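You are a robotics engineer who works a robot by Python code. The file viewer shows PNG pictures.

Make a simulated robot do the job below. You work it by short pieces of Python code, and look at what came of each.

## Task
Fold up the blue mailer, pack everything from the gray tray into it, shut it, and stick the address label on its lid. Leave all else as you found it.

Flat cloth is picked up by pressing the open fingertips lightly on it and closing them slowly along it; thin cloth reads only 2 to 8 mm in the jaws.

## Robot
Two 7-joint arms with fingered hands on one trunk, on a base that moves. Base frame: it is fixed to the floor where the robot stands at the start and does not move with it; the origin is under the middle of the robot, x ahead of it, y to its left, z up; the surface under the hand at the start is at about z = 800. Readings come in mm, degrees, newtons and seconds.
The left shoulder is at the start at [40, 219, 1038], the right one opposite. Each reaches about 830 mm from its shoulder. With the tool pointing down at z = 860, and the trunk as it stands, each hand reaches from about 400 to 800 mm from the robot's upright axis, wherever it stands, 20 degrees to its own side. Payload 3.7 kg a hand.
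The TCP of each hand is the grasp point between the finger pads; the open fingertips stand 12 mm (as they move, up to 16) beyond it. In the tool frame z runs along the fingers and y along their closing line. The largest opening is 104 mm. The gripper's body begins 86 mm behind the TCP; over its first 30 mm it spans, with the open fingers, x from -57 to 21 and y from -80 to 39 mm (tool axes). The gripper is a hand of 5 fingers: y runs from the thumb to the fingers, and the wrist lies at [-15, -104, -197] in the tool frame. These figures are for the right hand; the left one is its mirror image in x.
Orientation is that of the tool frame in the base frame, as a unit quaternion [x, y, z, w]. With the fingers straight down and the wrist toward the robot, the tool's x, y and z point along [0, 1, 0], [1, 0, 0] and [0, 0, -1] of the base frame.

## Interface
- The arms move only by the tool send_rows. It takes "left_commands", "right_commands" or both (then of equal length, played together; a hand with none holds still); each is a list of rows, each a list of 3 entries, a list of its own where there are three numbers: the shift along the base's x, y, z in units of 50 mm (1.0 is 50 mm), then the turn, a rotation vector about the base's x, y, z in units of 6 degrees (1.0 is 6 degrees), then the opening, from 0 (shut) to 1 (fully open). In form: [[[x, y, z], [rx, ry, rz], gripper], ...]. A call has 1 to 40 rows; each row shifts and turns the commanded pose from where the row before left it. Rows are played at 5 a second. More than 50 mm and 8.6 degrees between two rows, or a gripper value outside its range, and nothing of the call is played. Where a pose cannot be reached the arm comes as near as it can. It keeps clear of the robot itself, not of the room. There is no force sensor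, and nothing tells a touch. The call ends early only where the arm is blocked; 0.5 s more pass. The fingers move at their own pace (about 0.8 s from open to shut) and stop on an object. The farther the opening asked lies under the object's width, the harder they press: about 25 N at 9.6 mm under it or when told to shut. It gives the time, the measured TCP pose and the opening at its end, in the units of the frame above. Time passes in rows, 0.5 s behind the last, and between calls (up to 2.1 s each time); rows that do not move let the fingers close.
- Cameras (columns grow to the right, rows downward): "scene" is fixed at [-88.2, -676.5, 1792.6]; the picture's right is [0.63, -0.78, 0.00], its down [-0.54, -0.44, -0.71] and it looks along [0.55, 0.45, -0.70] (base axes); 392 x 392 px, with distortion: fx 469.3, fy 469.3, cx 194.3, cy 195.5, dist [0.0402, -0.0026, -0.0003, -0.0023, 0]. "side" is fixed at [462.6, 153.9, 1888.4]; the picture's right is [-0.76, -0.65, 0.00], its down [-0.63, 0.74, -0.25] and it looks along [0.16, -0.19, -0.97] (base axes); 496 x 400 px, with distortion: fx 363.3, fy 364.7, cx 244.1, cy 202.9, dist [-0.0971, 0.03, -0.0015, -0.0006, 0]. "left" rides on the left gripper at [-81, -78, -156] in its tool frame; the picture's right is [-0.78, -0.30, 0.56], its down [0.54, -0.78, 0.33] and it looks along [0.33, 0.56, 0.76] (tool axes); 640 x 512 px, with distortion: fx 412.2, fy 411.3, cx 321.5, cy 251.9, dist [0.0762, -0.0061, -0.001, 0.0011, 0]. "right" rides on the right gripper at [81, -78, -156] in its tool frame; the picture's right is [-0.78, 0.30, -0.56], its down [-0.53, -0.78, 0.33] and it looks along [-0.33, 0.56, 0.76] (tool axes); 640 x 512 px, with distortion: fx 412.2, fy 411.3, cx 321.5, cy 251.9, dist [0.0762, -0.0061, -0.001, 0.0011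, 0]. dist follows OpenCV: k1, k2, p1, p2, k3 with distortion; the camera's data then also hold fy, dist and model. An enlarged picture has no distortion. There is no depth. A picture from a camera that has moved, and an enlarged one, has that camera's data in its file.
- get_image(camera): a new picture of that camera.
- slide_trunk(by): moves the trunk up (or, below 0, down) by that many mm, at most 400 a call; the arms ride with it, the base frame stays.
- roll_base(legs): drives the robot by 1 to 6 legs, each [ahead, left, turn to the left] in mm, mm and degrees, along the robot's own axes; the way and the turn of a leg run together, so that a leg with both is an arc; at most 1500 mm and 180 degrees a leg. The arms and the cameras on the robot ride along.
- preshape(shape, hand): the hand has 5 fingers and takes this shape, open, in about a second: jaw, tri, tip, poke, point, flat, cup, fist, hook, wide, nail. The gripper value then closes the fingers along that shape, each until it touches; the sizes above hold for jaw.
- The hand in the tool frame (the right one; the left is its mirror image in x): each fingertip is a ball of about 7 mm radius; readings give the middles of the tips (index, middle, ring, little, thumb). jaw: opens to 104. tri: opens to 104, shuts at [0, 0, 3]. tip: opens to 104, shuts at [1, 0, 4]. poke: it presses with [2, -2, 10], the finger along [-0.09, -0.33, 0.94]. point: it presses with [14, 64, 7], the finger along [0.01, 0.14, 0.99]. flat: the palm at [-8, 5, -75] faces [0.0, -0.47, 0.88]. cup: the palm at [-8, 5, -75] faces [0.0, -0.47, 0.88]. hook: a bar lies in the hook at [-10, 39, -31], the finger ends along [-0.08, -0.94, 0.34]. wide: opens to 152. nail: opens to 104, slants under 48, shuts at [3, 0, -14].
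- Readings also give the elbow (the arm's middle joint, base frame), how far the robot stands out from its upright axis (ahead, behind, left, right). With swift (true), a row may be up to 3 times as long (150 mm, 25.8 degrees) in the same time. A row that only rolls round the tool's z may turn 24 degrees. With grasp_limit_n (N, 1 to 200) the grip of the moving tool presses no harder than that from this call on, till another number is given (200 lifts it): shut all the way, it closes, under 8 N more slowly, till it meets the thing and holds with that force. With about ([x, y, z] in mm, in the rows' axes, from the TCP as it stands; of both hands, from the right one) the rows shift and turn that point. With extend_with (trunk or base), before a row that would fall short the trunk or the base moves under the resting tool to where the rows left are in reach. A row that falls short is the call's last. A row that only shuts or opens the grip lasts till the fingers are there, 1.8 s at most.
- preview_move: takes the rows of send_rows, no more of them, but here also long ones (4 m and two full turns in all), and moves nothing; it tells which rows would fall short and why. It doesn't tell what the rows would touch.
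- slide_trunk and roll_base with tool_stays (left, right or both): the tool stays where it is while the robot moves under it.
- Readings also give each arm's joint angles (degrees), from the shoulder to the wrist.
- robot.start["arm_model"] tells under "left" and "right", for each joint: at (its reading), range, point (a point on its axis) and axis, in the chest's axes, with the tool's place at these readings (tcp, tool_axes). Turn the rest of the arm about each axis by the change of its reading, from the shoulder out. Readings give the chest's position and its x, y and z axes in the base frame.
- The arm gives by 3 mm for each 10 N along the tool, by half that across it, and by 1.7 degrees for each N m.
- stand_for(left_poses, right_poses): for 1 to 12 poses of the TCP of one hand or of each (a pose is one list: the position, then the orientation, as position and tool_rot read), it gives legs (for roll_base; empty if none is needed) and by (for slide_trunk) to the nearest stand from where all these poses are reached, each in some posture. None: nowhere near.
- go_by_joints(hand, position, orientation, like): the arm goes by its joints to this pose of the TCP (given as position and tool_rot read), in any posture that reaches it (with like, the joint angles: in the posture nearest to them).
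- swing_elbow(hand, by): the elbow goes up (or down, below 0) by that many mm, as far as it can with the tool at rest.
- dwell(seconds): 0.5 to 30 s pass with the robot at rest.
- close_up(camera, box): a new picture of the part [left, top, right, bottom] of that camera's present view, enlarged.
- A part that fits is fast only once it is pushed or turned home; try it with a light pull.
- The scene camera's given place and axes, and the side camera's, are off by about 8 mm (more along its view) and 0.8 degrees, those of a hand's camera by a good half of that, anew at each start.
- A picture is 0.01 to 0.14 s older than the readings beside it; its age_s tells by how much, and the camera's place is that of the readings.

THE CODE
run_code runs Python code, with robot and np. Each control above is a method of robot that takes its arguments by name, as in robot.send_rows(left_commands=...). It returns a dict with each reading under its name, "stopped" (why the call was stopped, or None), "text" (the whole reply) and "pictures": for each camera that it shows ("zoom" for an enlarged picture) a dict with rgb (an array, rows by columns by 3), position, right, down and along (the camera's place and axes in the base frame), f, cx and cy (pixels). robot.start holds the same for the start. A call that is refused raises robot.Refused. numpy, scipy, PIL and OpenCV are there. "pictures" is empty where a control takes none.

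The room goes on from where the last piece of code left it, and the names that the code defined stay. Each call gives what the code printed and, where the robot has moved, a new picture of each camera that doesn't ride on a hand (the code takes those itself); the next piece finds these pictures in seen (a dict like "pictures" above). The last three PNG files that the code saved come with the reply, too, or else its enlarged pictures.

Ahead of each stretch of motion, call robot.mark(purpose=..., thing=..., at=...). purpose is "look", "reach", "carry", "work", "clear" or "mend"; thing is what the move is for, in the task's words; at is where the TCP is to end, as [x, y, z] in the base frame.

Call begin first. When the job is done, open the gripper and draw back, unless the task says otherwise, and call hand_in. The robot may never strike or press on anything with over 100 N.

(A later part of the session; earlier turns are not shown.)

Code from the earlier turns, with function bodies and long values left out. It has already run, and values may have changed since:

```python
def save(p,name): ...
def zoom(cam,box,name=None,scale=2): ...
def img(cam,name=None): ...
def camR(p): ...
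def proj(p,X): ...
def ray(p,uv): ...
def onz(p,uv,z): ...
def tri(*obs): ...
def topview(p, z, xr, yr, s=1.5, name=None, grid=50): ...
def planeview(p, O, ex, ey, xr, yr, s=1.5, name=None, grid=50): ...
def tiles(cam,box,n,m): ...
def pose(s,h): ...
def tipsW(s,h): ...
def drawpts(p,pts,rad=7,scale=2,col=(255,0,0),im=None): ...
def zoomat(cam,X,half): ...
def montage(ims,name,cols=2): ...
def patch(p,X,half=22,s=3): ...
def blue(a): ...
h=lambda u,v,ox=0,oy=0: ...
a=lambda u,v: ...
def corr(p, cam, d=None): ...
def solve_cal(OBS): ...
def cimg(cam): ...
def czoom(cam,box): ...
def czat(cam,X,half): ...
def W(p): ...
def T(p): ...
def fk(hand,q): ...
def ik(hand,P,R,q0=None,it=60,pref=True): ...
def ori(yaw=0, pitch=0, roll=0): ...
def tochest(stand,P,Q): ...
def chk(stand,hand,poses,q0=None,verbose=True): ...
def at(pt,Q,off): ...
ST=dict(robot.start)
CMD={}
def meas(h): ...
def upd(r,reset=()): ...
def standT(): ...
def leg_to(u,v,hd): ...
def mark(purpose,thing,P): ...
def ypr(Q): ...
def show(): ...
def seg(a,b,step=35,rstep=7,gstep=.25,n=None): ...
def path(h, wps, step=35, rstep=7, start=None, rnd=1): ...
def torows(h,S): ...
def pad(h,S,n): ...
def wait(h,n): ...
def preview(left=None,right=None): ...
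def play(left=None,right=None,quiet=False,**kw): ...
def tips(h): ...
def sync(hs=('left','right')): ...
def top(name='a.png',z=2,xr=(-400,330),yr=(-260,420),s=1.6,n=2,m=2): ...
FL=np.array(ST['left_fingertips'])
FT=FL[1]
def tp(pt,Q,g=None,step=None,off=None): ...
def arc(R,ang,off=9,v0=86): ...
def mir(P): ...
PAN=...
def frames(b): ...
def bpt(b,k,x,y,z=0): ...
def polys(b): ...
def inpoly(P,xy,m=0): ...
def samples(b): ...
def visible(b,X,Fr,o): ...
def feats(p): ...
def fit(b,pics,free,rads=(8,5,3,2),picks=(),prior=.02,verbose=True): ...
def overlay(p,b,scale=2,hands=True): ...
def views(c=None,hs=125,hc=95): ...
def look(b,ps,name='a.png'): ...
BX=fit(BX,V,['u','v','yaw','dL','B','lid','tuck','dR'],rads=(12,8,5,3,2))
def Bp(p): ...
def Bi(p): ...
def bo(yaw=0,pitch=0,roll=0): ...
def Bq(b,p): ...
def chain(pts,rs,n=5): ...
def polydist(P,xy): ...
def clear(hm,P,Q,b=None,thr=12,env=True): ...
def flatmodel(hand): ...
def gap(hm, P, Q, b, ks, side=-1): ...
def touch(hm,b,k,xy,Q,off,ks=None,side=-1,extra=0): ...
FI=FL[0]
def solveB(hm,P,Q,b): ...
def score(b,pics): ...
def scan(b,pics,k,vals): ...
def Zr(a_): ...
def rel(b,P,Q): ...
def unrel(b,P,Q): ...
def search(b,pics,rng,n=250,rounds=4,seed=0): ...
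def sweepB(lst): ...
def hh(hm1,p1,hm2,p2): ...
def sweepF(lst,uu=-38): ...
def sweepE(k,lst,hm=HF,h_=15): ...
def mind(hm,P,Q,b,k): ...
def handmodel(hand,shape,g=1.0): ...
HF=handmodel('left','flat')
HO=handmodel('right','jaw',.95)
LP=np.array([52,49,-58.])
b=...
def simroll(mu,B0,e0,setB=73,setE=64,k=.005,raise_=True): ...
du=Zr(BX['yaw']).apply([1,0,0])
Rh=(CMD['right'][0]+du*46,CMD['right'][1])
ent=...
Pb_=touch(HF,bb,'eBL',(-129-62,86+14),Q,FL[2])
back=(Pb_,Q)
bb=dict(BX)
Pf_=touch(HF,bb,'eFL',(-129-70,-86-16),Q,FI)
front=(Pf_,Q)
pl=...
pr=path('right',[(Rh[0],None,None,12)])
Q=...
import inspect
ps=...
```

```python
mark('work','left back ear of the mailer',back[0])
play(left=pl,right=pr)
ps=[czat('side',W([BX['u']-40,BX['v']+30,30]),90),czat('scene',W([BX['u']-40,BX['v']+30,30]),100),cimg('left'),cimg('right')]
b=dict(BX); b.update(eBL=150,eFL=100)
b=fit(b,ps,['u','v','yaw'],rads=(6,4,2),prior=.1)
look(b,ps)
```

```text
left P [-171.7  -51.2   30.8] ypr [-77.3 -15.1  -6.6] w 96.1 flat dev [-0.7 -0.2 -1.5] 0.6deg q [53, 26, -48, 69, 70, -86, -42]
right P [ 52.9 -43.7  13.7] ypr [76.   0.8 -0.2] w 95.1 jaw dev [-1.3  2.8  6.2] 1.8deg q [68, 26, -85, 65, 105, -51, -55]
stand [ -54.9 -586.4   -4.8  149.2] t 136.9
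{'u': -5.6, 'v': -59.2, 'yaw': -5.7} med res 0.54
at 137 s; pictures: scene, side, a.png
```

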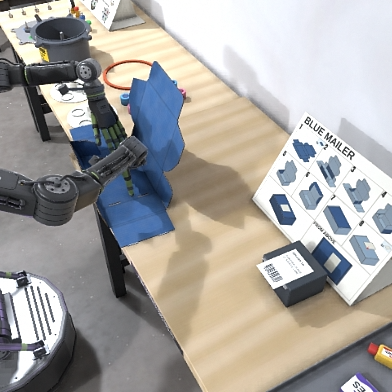

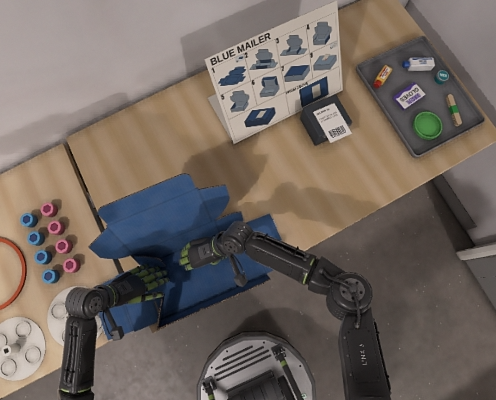

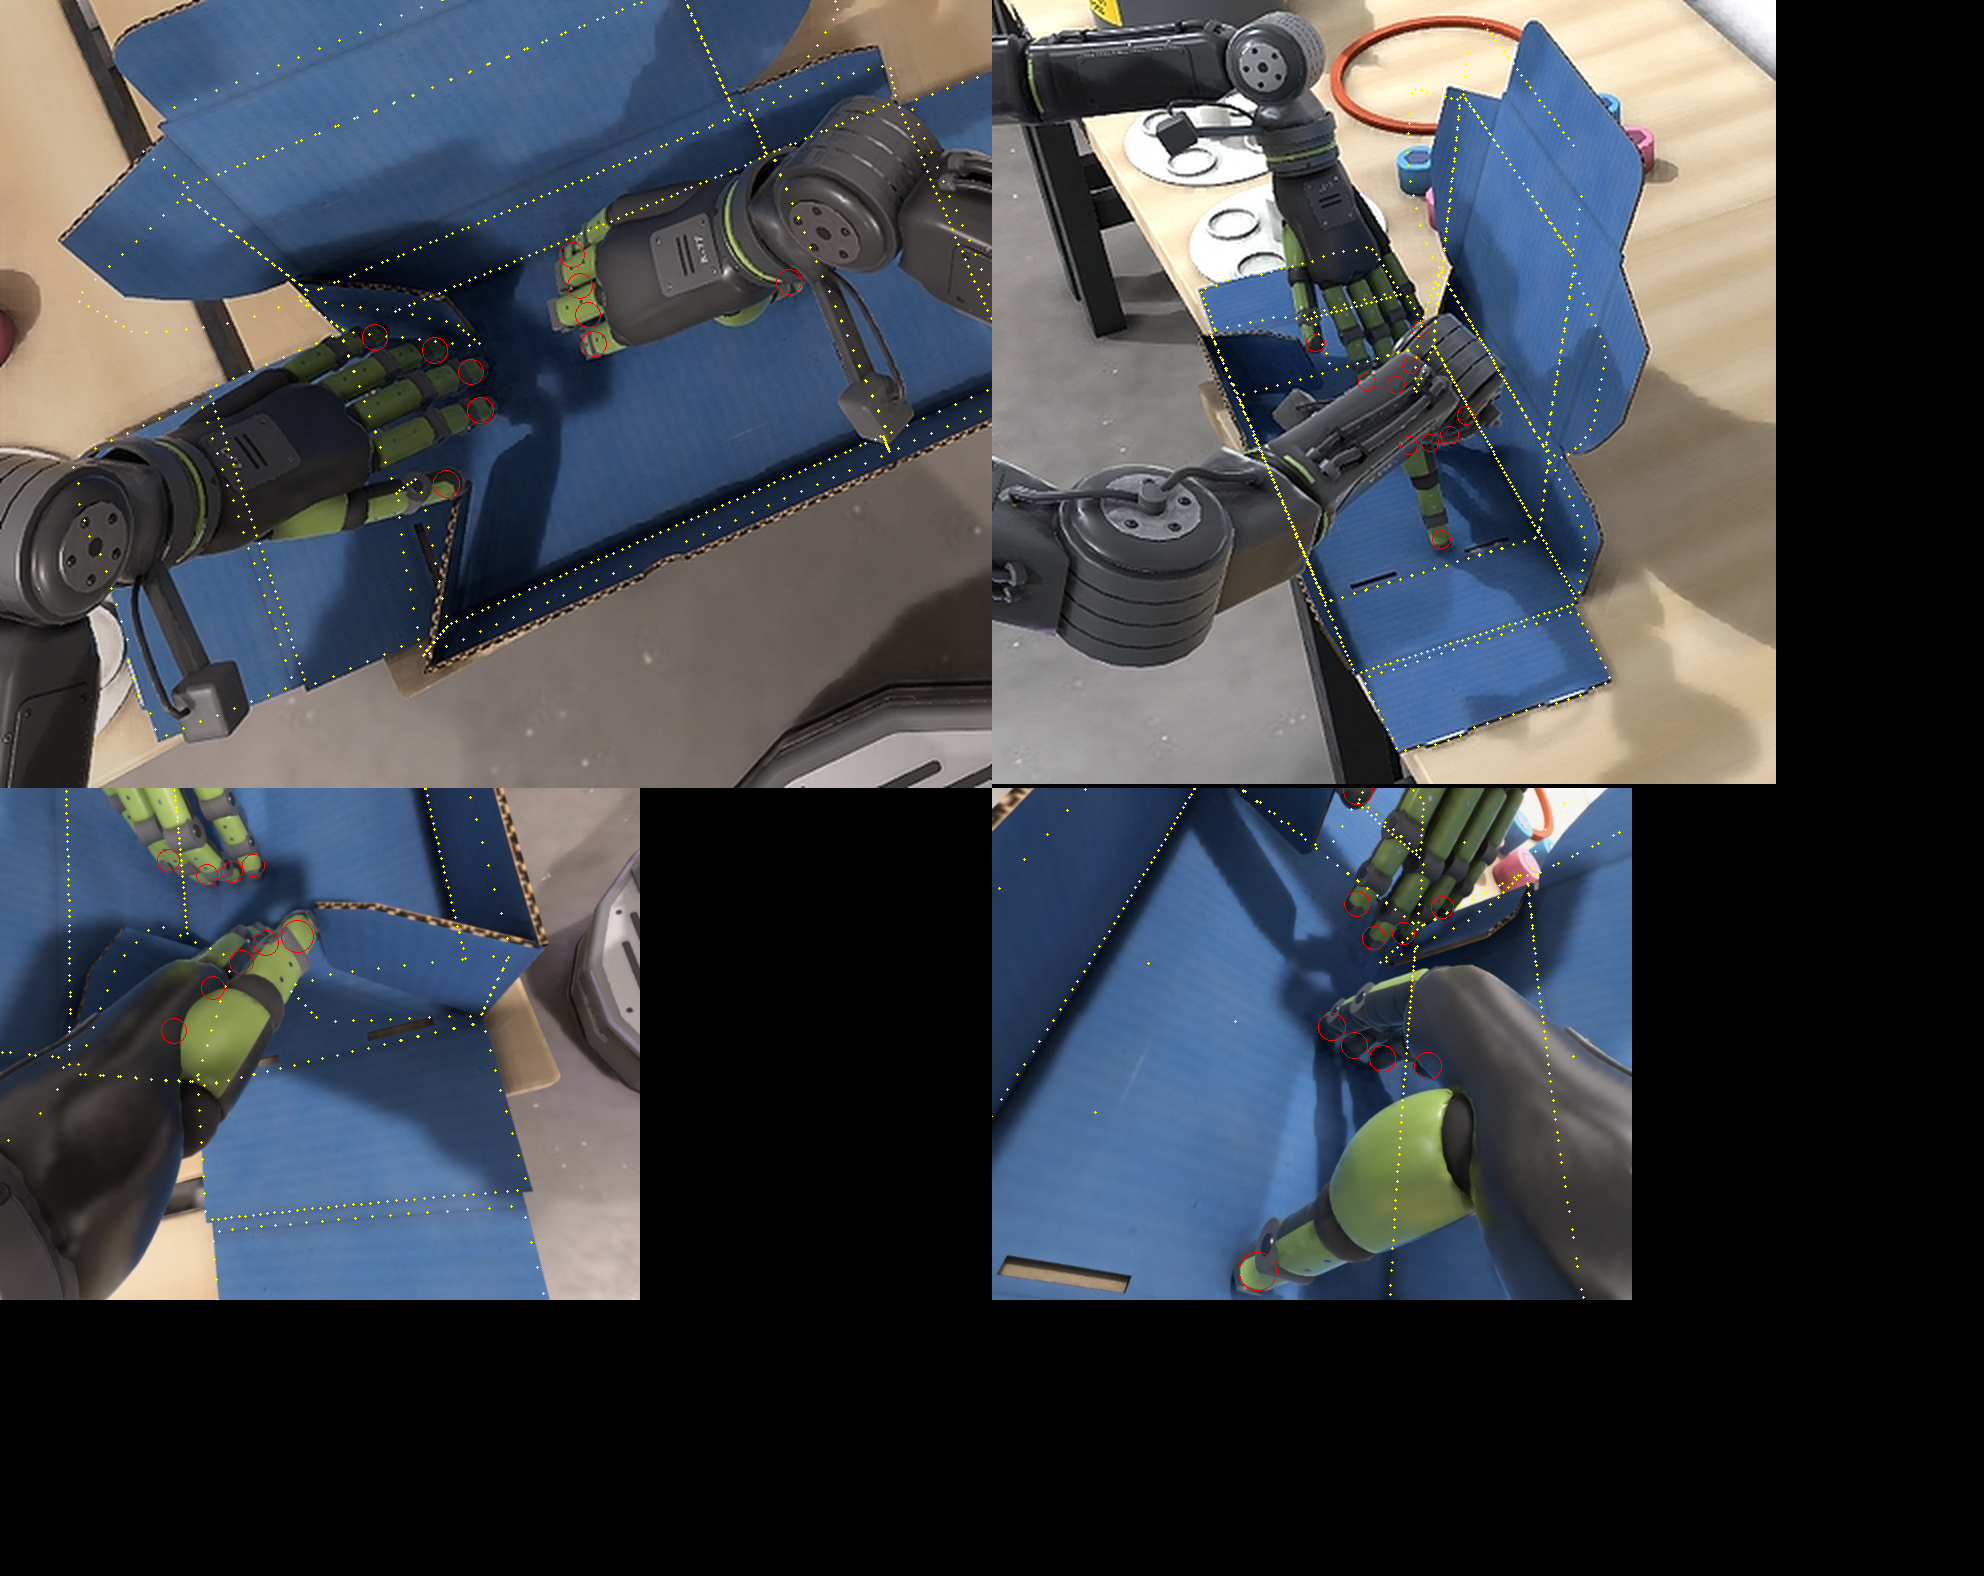

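```python
b.update(B=71,F=77,eFL=115,eBL=140)
b=fit(b,ps,['B','lid','dL','F','eFL','eBL'],rads=(8,5,3,2),prior=.05)
look(b,ps)
```

```text
{'B': 71.0, 'lid': 0.0, 'dL': 14.9, 'F': 77.7, 'eFL': 122.5, 'eBL': 140.5} med res 0.47
at 137 s; pictures: a.png
```

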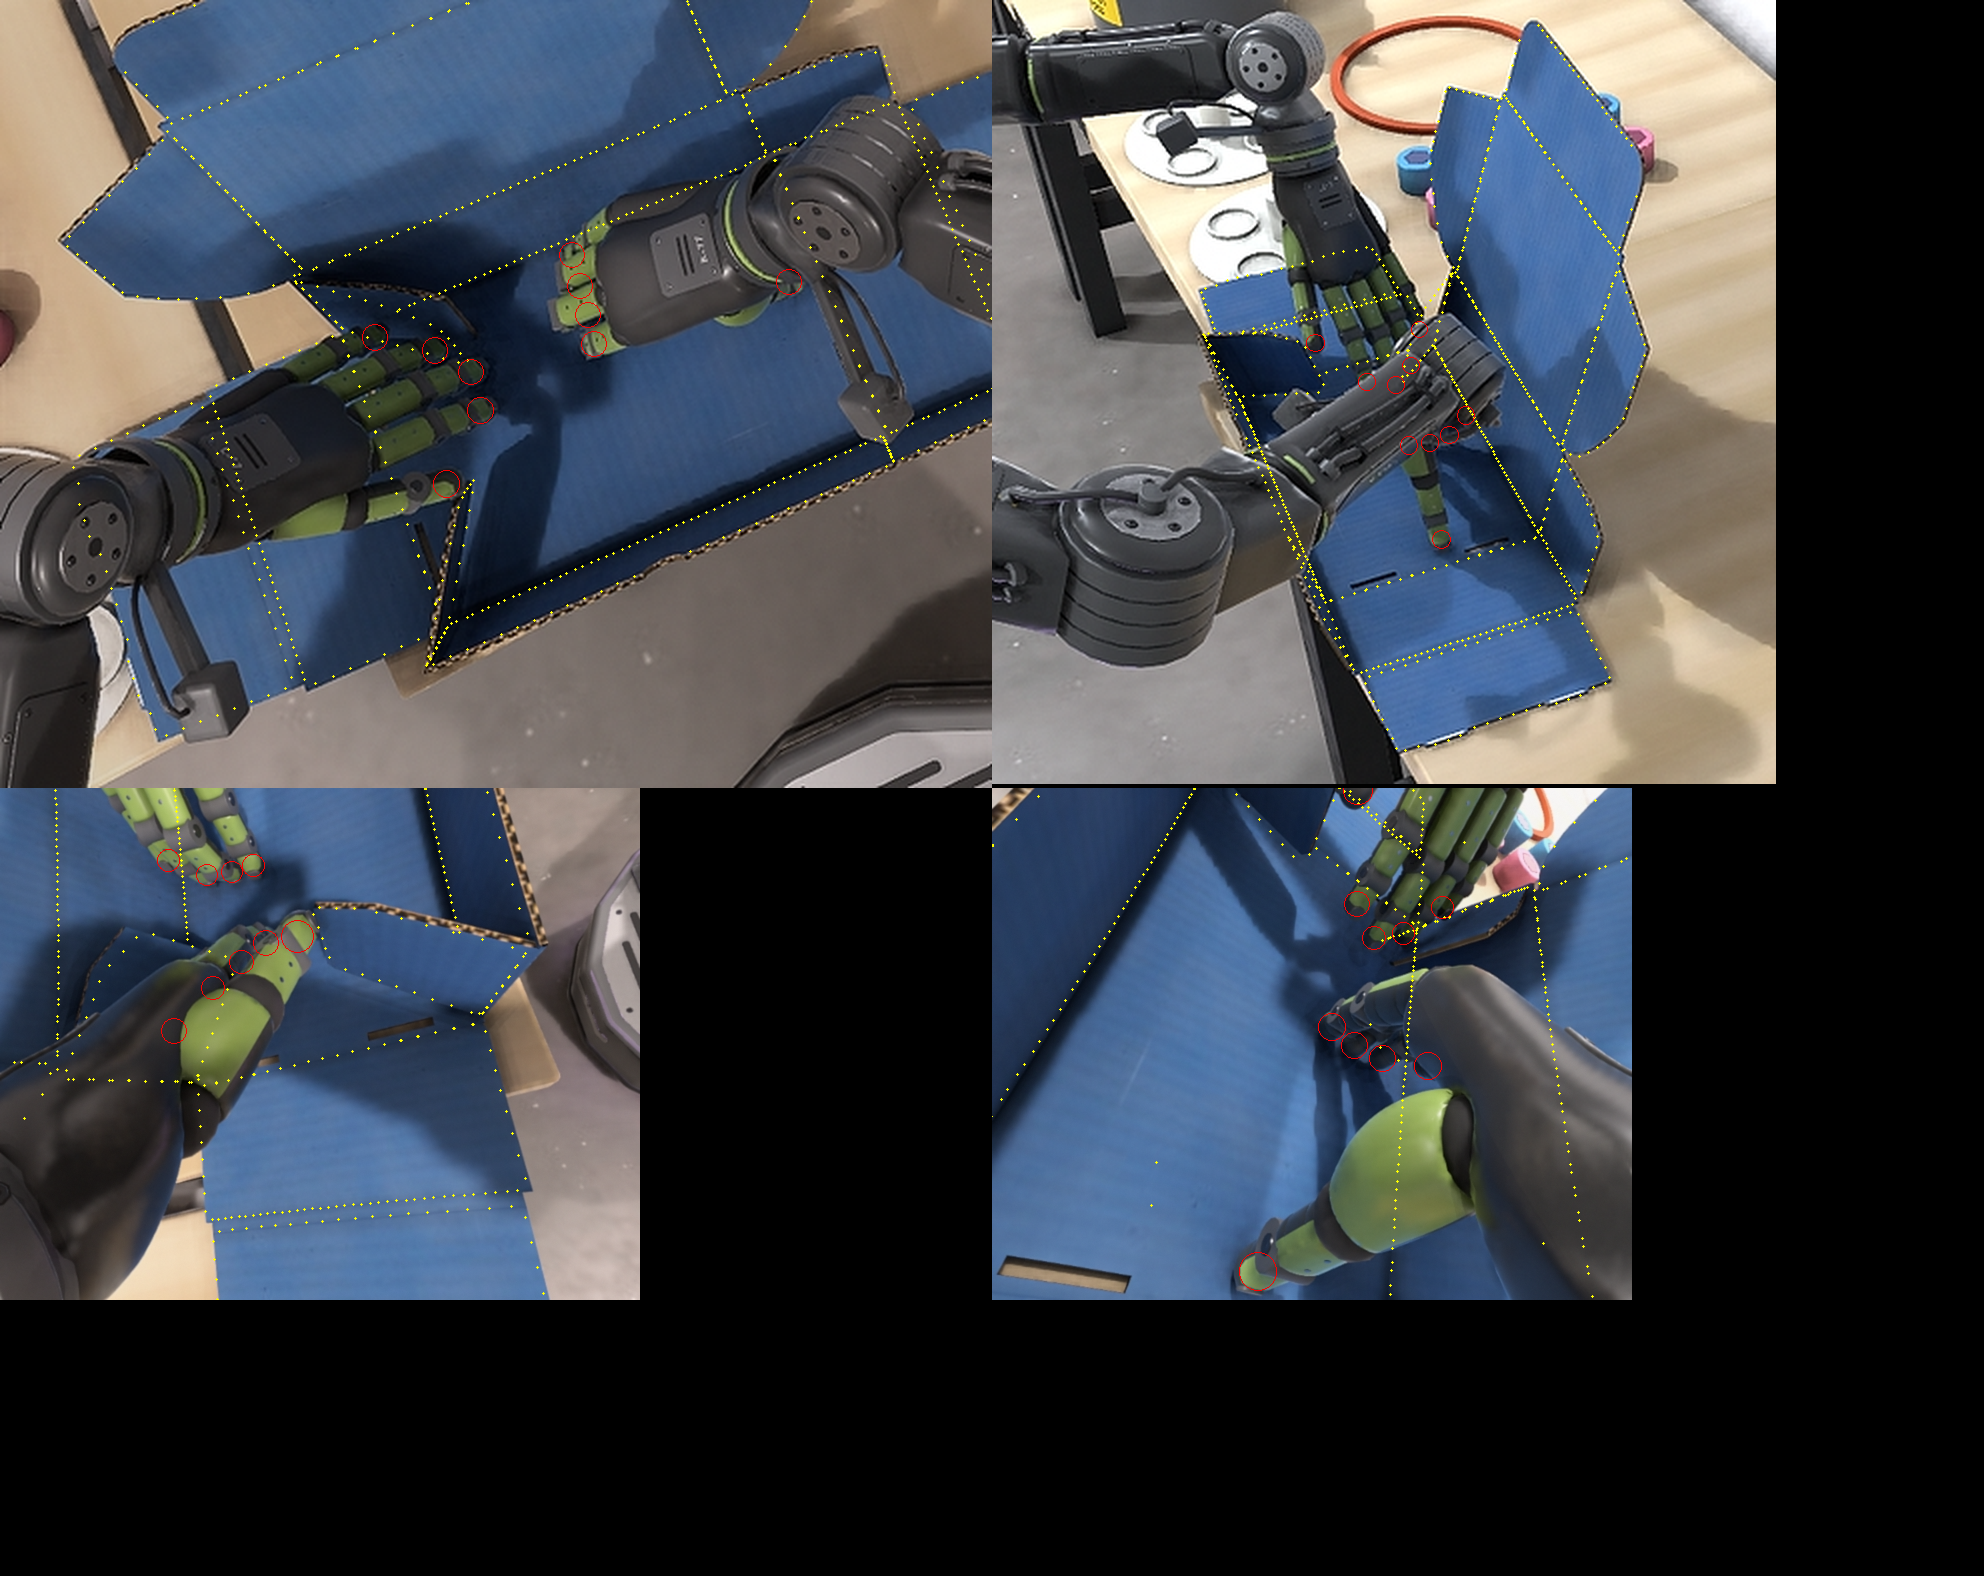

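```python
b=scan(b,ps,'eBL',np.arange(140,170,1.)); print(b['eBL'])
b=fit(b,ps,['B','lid','dL','F','eFL','eBL'],rads=(3,2),prior=.05)
BX.update(b)
P,Q=meas('left')
print(clear(HF,P,Q,BX))
print([Bi(t).round(1) for t in tips('left')])
for e in (122,135,145,152):
    print(e,clear(HF,*front,{**BX,'eFL':e,'eBL':120},thr=6))
print([Bi(front[0]+front[1].apply(t)).round(1) for t in FL])
for e in (122,135,145,152): print(e,[Bi(bpt({**BX,'eFL':e},'eFL',*xy)).round(0) for xy in PAN['eFL'][1]])
print(PAN['eFL'],PAN['eBL'])
look(BX,ps)
```

```text
153.0
{'B': 70.9, 'lid': 0.3, 'dL': 15.0, 'F': 77.8, 'eFL': 122.6, 'eBL': 153.5} med res 0.39
['middle/floor+ 10', 'ring/eBL- 4', 'little/eBL- 8', 'thumb/eFL- 1']
[array([-68.2,  11.6,  31.6]), array([-67.7,  34.8,  20.1]), array([-81.1,  52.8,  25.3]), array([-106.4,   70.1,   39.6]), array([-91. , -20.7,  65.9])]
122 ['index/eFL- -8', 'middle/eFL- -9', 'thumb/eFL- -8']
135 ['index/eFL- -8', 'middle/eFL- -7', 'thumb/eFL- -9']
145 ['index/eFL- -7', 'middle/eFL- 3', 'thumb/eFL- -4']
152 ['index/eFL- -2', 'thumb/eFL- -1']
[array([-72.9, -54.6,  31.5]), array([-61.4, -32.2,  25.8]), array([-65.2, -10.5,  35.9]), array([-83.6,  11.1,  52. ]), array([-112.4,  -79.6,   57.8])]
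122 [array([-129.,  -86.,    3.]), array([-88., -22.,  17.]), array([-86., -20.,  21.]), array([-86., -31.,  74.]), array([-99., -54.,  81.]), array([-129., -102.,   75.])]
135 [array([-129.,  -86.,    3.]), array([-74., -33.,  15.]), array([-71., -31.,  19.]), array([-71., -42.,  71.]), array([-89., -62.,  79.]), array([-129., -102.,   75.])]
145 [array([-129.,  -86.,    3.]), array([-65., -43.,  13.]), array([-62., -41.,  17.]), array([-62., -53.,  69.]), array([-82., -69.,  78.]), array([-129., -102.,   75.])]
152 [array([-129.,  -86.,    3.]), array([-60., -51.,  11.]), array([-57., -50.,  15.]), array([-57., -61.,  67.]), array([-79., -75.,  76.]), array([-129., -102.,   75.])]
('F', [(-129, -88), (-207, -88), (-210.5, -91.5), (-210.5, -145), (-186, -157), (-129, -161)], (-129, 0), (0, 1, 0)) ('B', [(-129, 88), (-207, 88), (-210.5, 91.5), (-210.5, 145), (-186, 157), (-129, 161)], (-129, 0), (0, 1, 0))
at 137 s; pictures: a.png
```

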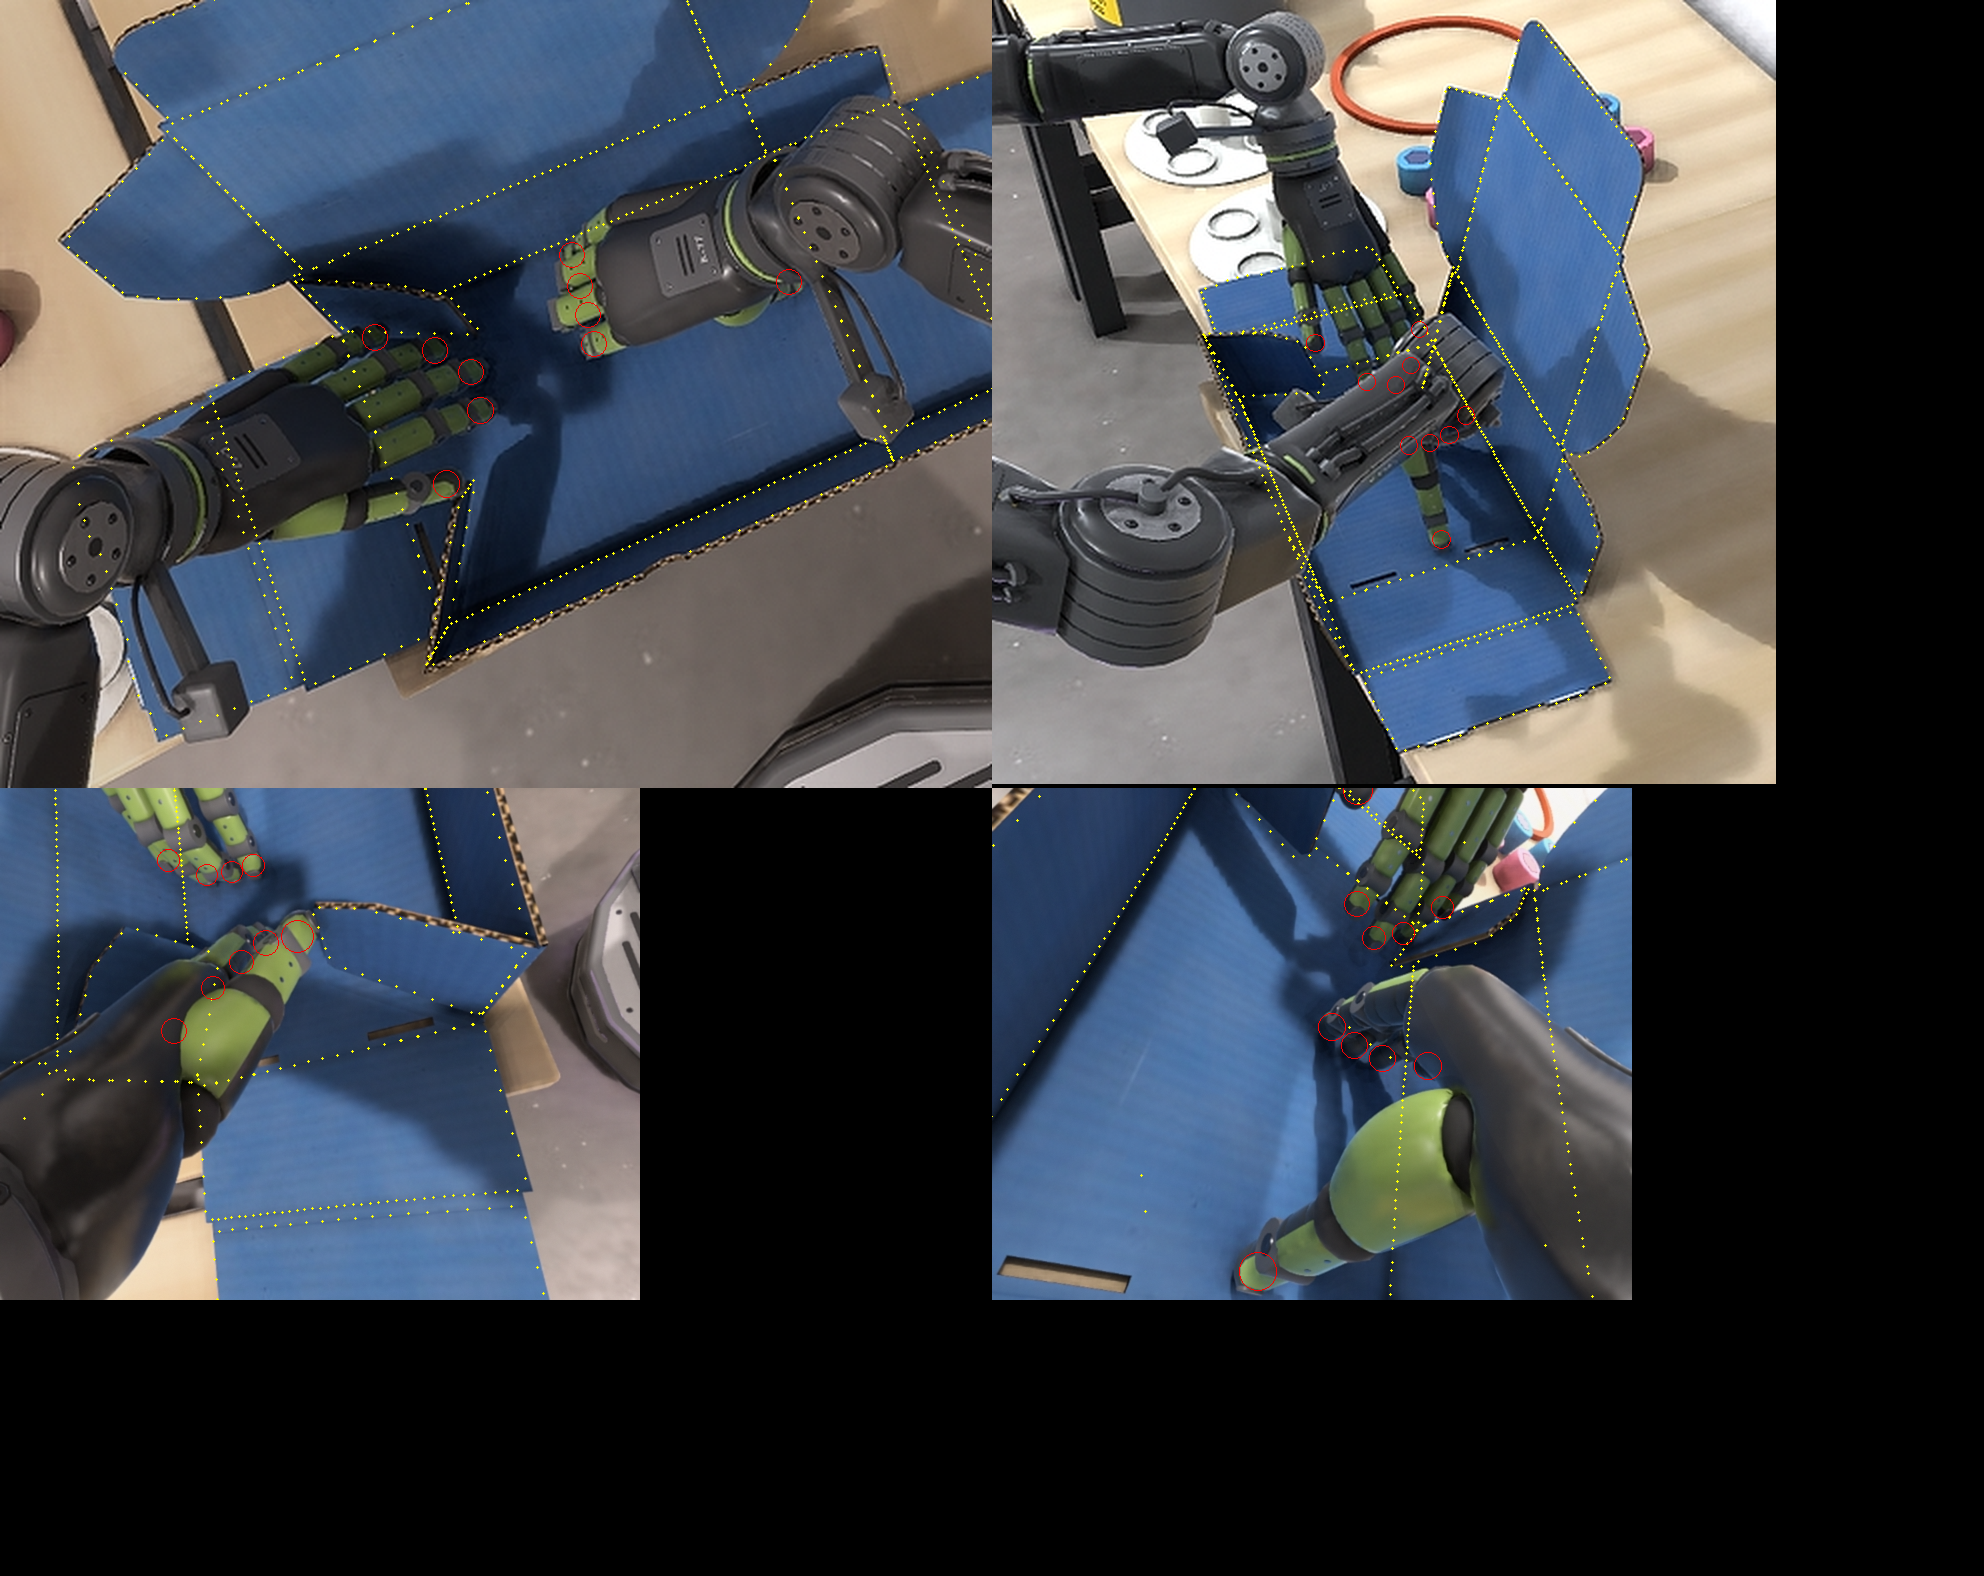

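```python
S=path('left',[(front[0]+[1.4,0,0],front[1],1,9)],rstep=3)
for P,Q,g in S: 
    # least ear angle that clears the hand
    es=[e for e in range(100,165) if gap(HF,P,Q,{**BX,'eFL':e},['eFL'],-1)>-.5]
    print(es[0] if es else None,end=' ')
print()
upd(robot.dwell(seconds=3.5))
mark('work','left front ear of the mailer',front[0])
play(left=S)
ps=[czat('side',W([BX['u']-40,BX['v']+30,30]),90),czat('scene',W([BX['u']-40,BX['v']+30,30]),100),cimg('left'),cimg('right')]
b=dict(BX); b=scan(b,ps,'F',np.arange(66,82,1.)); b=scan(b,ps,'eFL',np.arange(120,170,1.));b=scan(b,ps,'B',np.arange(66,82,1.)); b=scan(b,ps,'eBL',np.arange(70,130,1.))
b=fit(b,ps,['u','v','yaw','B','lid','dL','F','eFL','eBL'],rads=(3,2),prior=.05)
look(b,ps)
```

```text
125 126 128 130 132 134 140 144 147 150 156 
left P [-172.4  -67.5   27.5] ypr [-104.6  -11.8    7.7] w 0.1 flat dev [ 3.2  0.5 -0.7] 0.8deg q [48, 32, -48, 82, 73, -82, -67]
right P [ 53.4 -44.4  13.1] ypr [76.2  0.7 -0. ] w 94.4 jaw dev [-0.8  2.1  5.6] 1.7deg q [68, 26, -85, 64, 105, -51, -55]
stand [ -54.9 -586.4   -4.8  149.2] t 143.7
{'u': -7.7, 'v': -61.4, 'yaw': -5.7, 'B': 70.0, 'lid': 0.3, 'dL': 15.3, 'F': 80.8, 'eFL': 154.8, 'eBL': 82.4} med res 0.47
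at 144 s; pictures: scene, side, a.png
```

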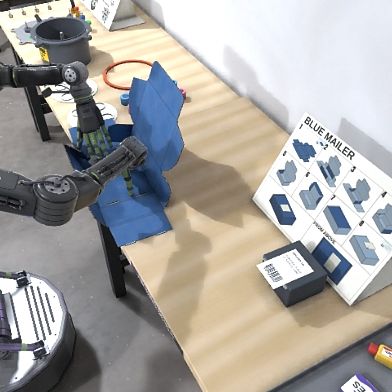

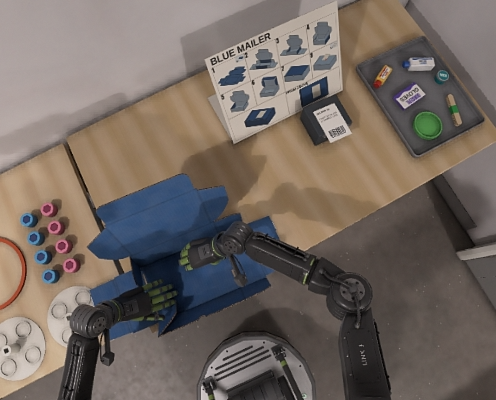

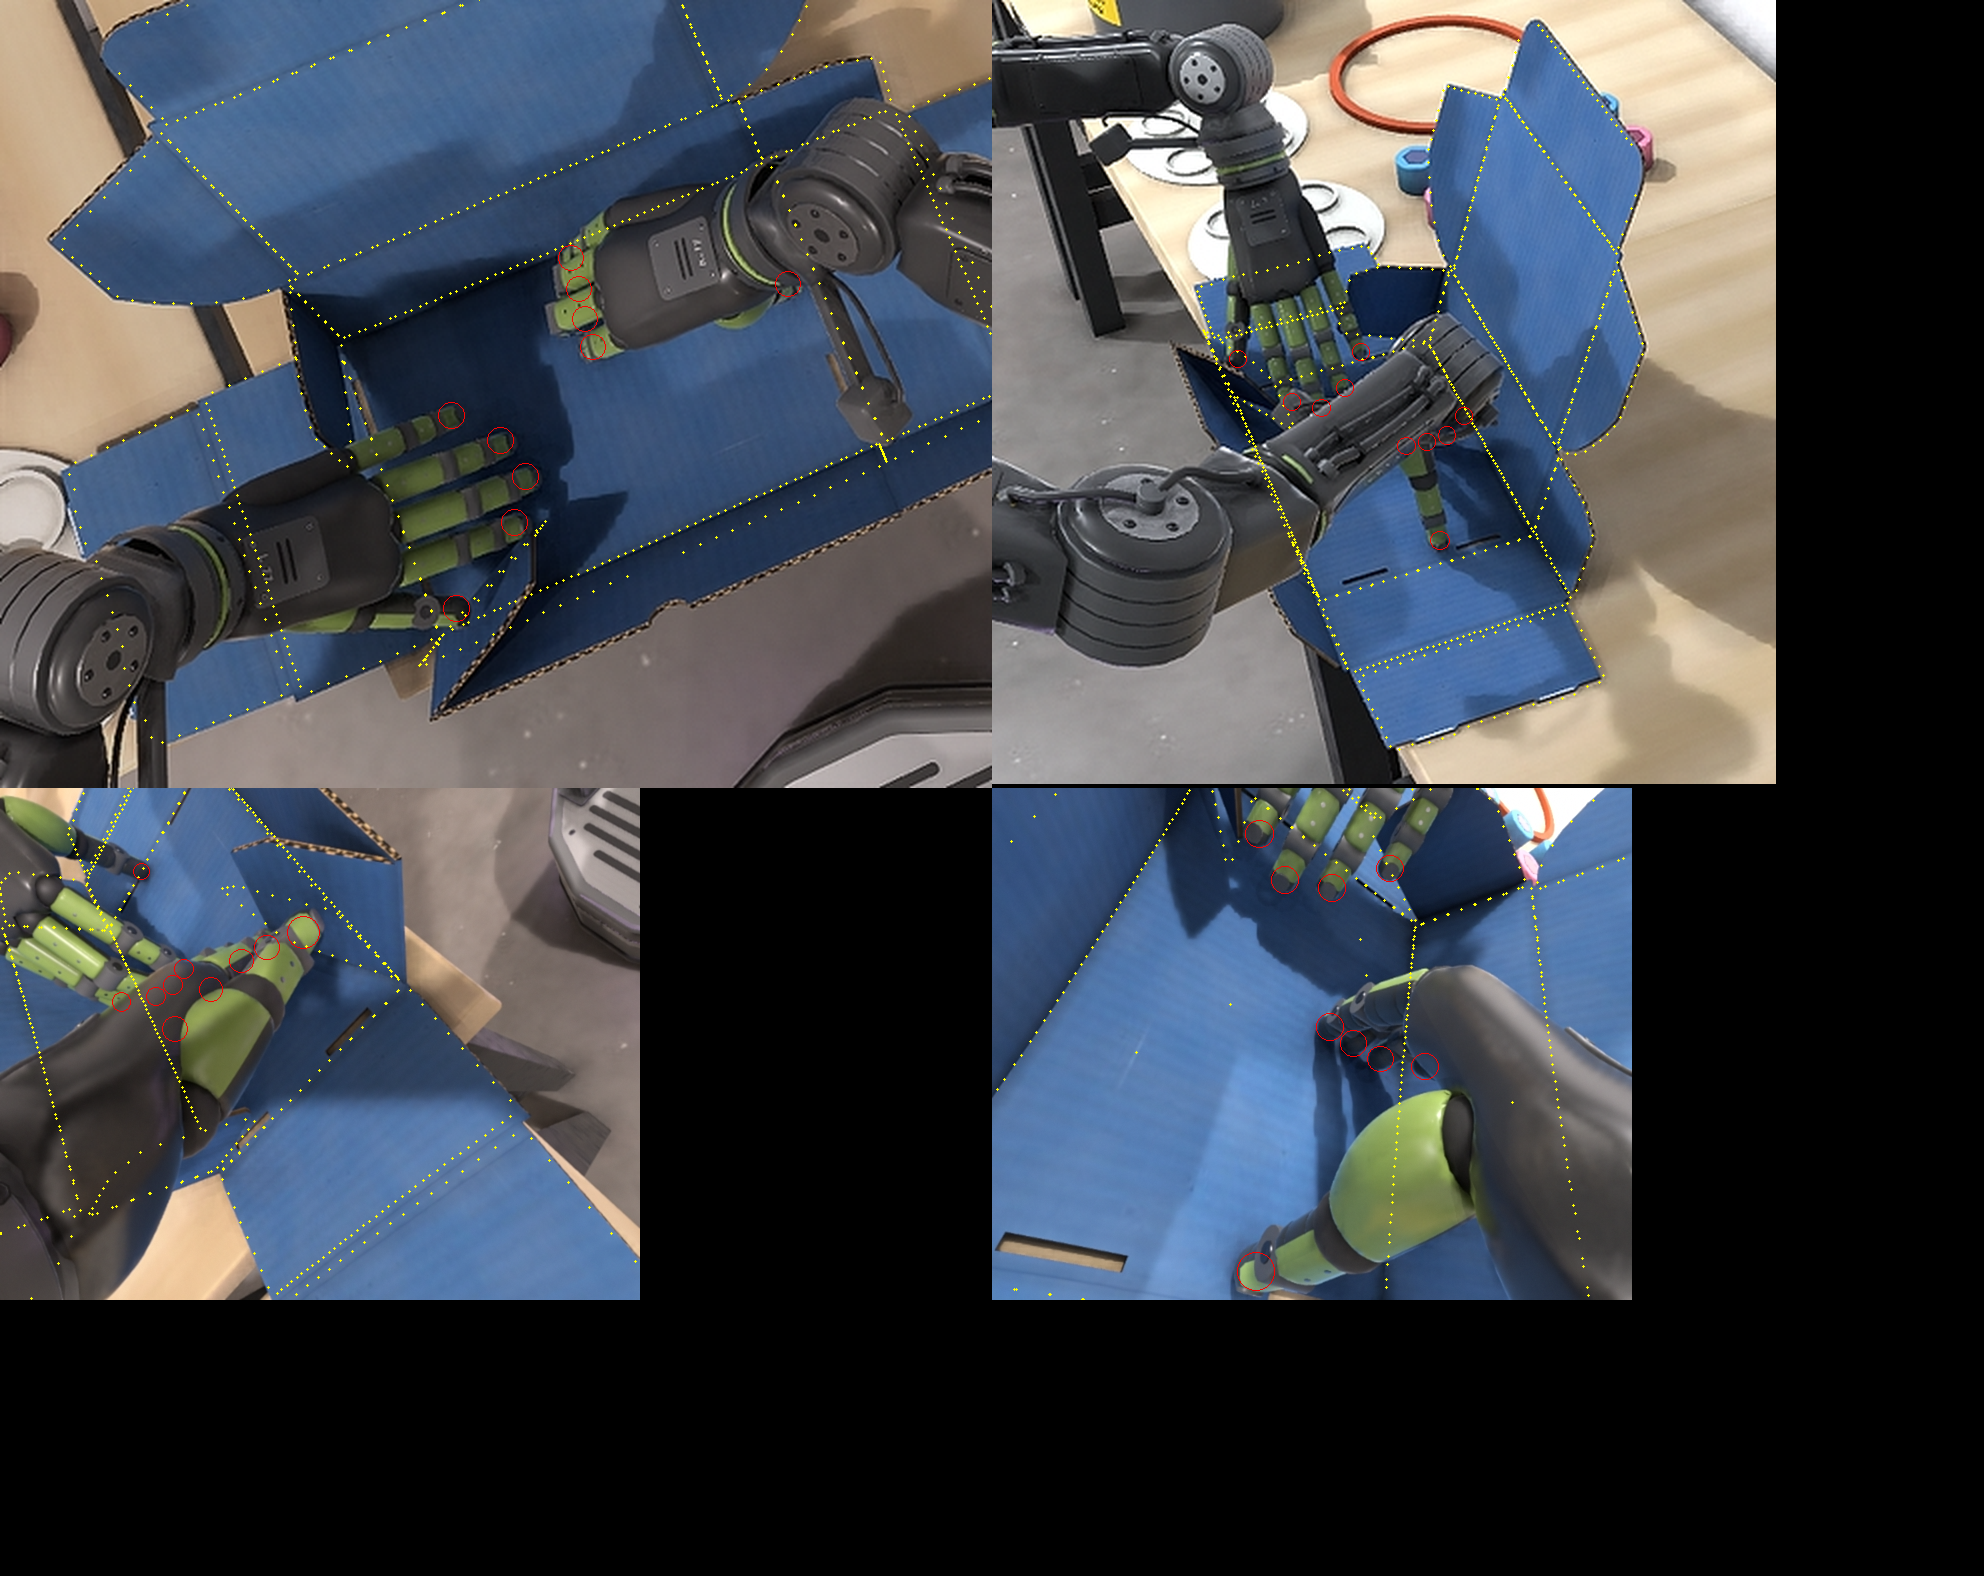

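```python
b.update(F=58,eFL=145)
b=search(b,ps,{'F':8,'eFL':15},n=60,rounds=3)
b=fit(b,ps,['u','v','yaw','B','lid','dL','F','eFL','eBL'],rads=(4,3,2),prior=.05)
look(b,ps)
print(ST['left_fingertips'], FL)
```

```text
score 0.34
{'u': -10.5, 'v': -61.7, 'yaw': -5.8, 'B': 69.8, 'lid': -0.2, 'dL': 14.5, 'F': 62.0, 'eFL': 151.6, 'eBL': 85.7} med res 0.48
[[-10.3, 95.1, -22.9], [11.3, 105.8, -18.7], [33.9, 96.9, -23.9], [54.4, 74.7, -35.8], [-42.2, 56.5, -47.1]] [[-11.5  97.  -25.7]
 [ 11.5 106.3 -18.5]
 [ 33.4  97.5 -23.9]
 [ 53.6  73.4 -32.5]
 [-38.9  56.8 -48.2]]
at 144 s; pictures: a.png
```

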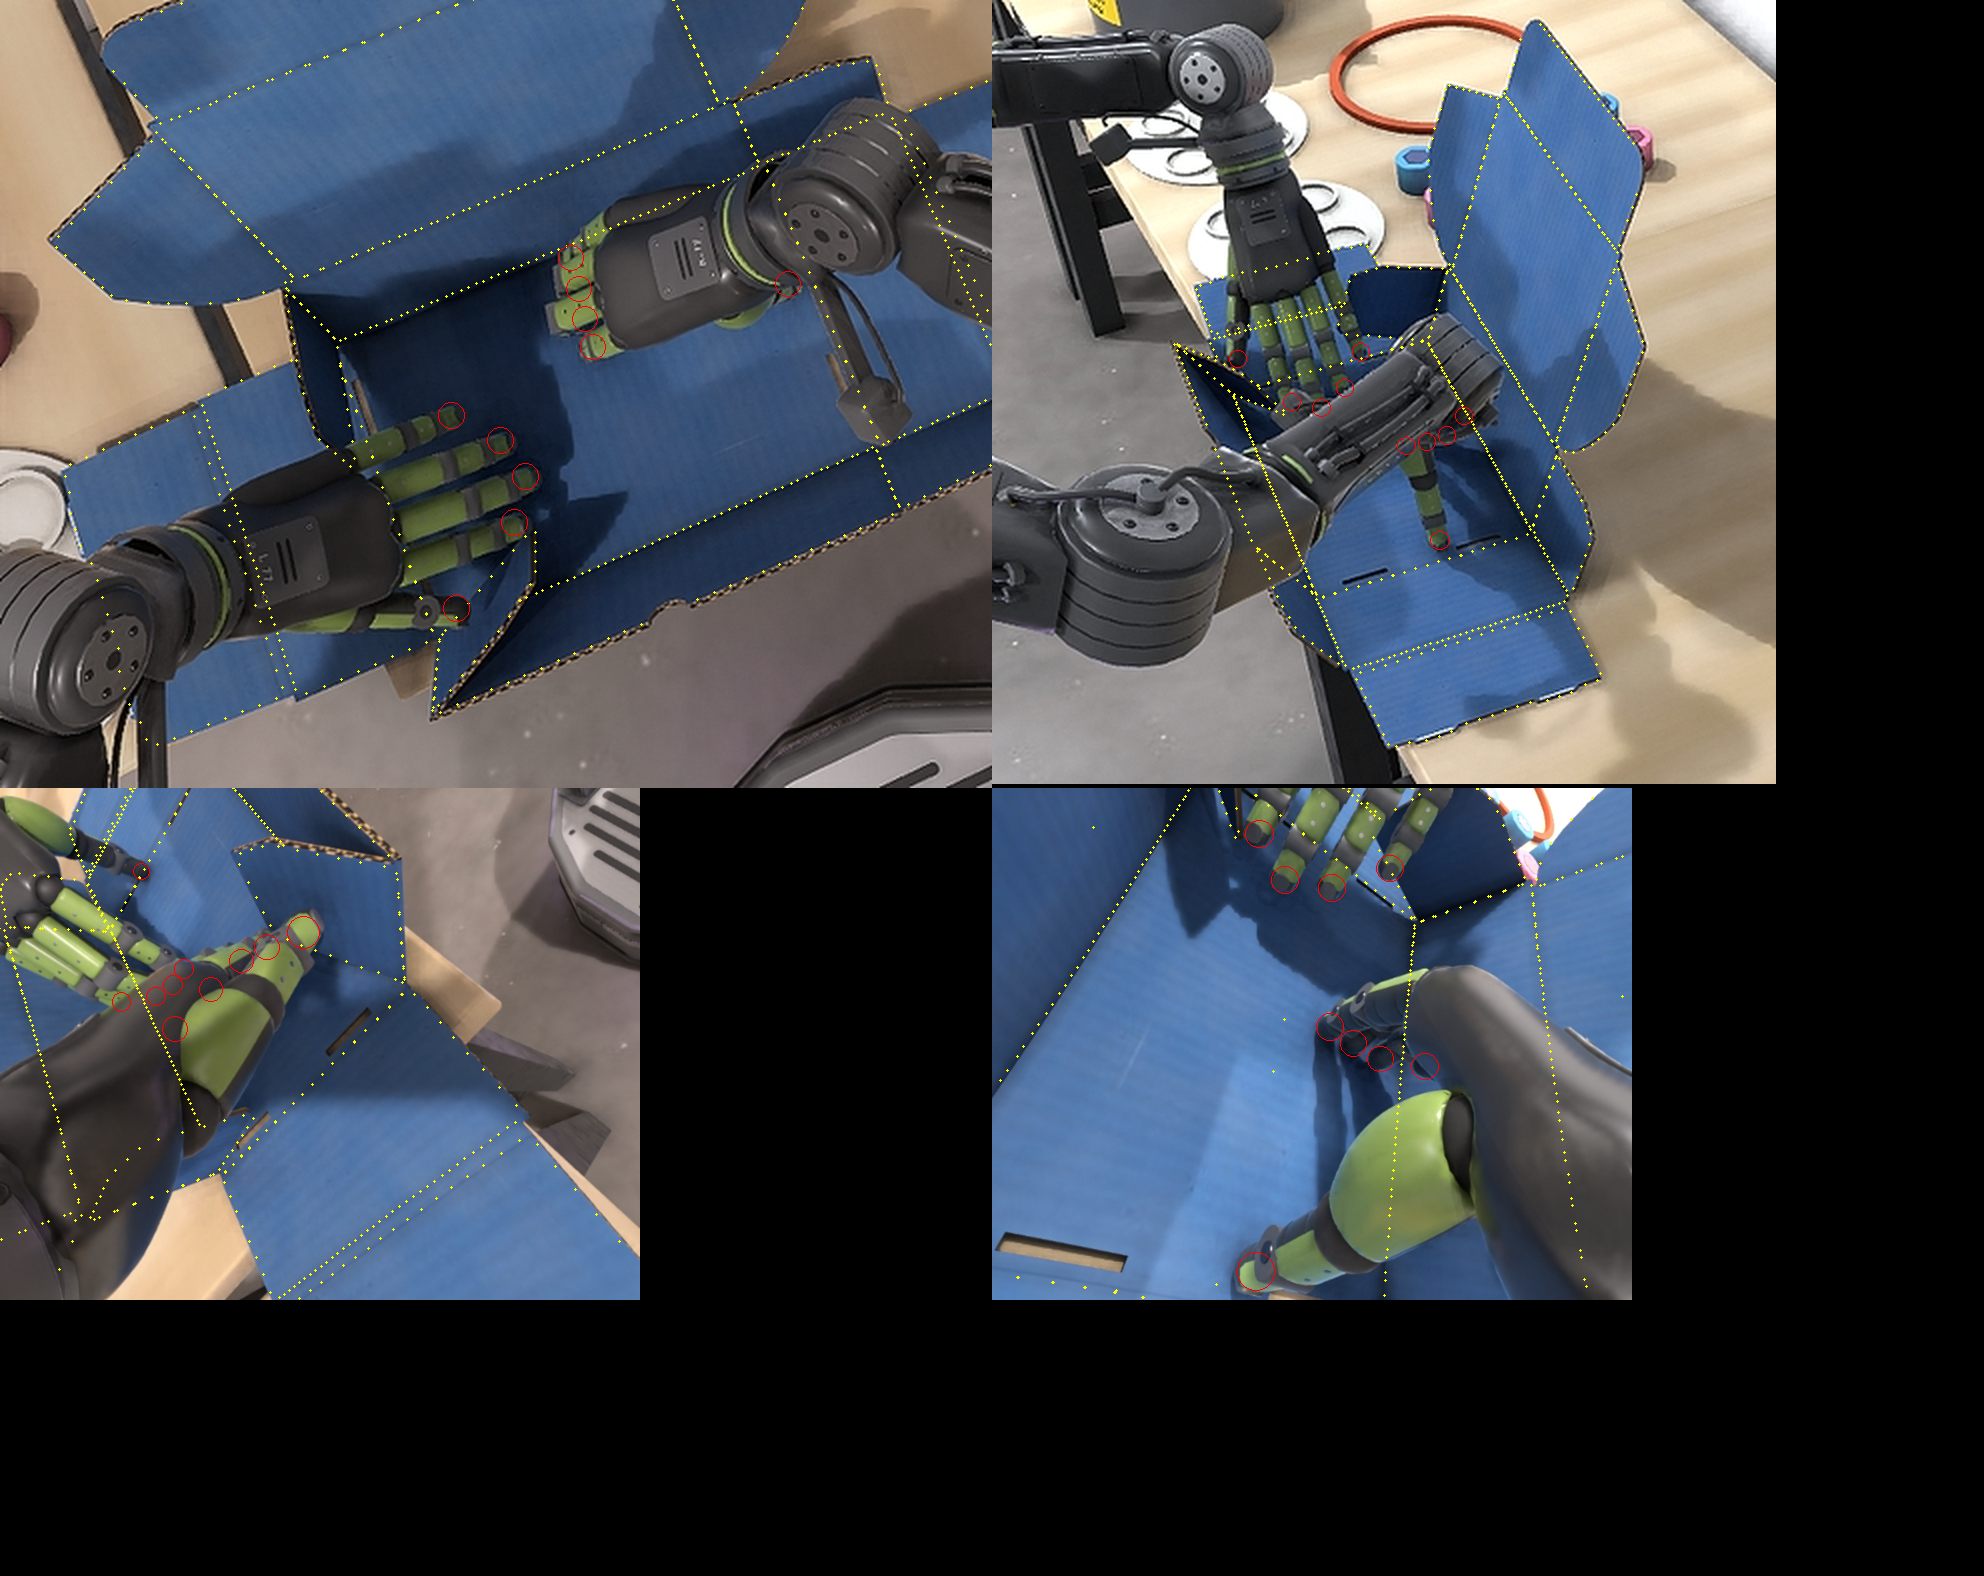

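```python
BX.update(b)
P,Q=meas('left'); print(clear(HF,P,Q,BX)); print(LP,FL)
print(PAN)
```

```text
['index/eFL- 1', 'thumb/eFL- 9']
[ 52.  49. -58.] [[-11.5  97.  -25.7]
 [ 11.5 106.3 -18.5]
 [ 33.4  97.5 -23.9]
 [ 53.6  73.4 -32.5]
 [-38.9  56.8 -48.2]]
{'floor': (None, [(-132, -86), (132, -86), (132, 86), (-132, 86)], None, None), 'F': ('floor', [(-129, -86), (129, -86), (129, -164), (11, -164), (7, -156), (0, -153.5), (-7, -156), (-11, -164), (-129, -164)], (0, -86), (-1, 0, 0)), 'B': ('floor', [(-129, 86), (129, 86), (129, 163.5), (-129, 163.5)], (0, 86), (1, 0, 0)), 'lid': ('B', [(-121.5, 163.5), (121.5, 163.5), (121.5, 331), (-121.5, 331)], (0, 163.5), (1, 0, 0)), 'tuck': ('lid', [(-116.5, 331), (116.5, 331), (116.5, 383), (115, 391), (111, 397), (104, 401.5), (96, 403), (-96, 403), (-104, 401.5), (-111, 397), (-115, 391), (-116.5, 383)], (0, 331), (1, 0, 0)), 'eBR': ('B', [(129, 88), (207, 88), (210.5, 91.5), (210.5, 145), (186, 157), (129, 161)], (129, 0), (0, -1, 0)), 'eFR': ('F', [(129, -88), (207, -88), (210.5, -91.5), (210.5, -145), (186, -157), (129, -161)], (129, 0), (0, -1, 0)), 'oR': ('floor', [(132, -86.5), (210.7, -86.5), (210.7, 86.5), (132, 86.5)], (132, 0), (0, -1, 0)), 'sR': ('oR', [(210.7, -82.5), (217, -82.5), (217, 82.5), (210.7, 82.5)], (210.7, 0), (0, -1, 0)), 'iR': ('sR', [(217, -82.5), (293.3, -79.6), (293.3, -61), (296.3, -59), (296.3, -31), (293.3, -29), (293.3, 29), (296.3, 31), (296.3, 59), (293.3, 61), (293.3, 79.6), (217, 82.5)], (217, 0), (0, -1, 0)), 'dR': ('lid', [(121.5, 166), (132, 167.5), (144, 173), (155, 182), (166, 196), (178, 214), (190, 237), (190, 300), (121.5, 324)], (121.5, 0), (0, -1, 0)), 'eBL': ('B', [(-129, 88), (-207, 88), (-210.5, 91.5), (-210.5, 145), (-186, 157), (-129, 161)], (-129, 0), (0, 1, 0)), 'eFL': ('F',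 [(-129, -88), (-207, -88), (-210.5, -91.5), (-210.5, -145), (-186, -157), (-129, -161)], (-129, 0), (0, 1, 0)), 'oL': ('floor', [(-132, -86.5), (-210.7, -86.5), (-210.7, 86.5), (-132, 86.5)], (-132, 0), (0, 1, 0)), 'sL': ('oL', [(-210.7, -82.5), (-217, -82.5), (-217, 82.5), (-210.7, 82.5)], (-210.7, 0), (0, 1, 0)), 'iL': ('sL', [(-217, -82.5), (-293.3, -79.6), (-293.3, -61), (-296.3, -59), (-296.3, -31), (-293.3, -29), (-293.3, 29), (-296.3, 31), (-296.3, 59), (-293.3, 61), (-293.3, 79.6), (-217, 82.5)], (-217, 0), (0, 1, 0)), 'dL': ('lid', [(-121.5, 166), (-132, 167.5), (-144, 173), (-155, 182), (-166, 196), (-178, 214), (-190, 237), (-190, 300), (-121.5, 324)], (-121.5, 0), (0, 1, 0))}
at 144 s; pictures: none, as the robot has not moved
```

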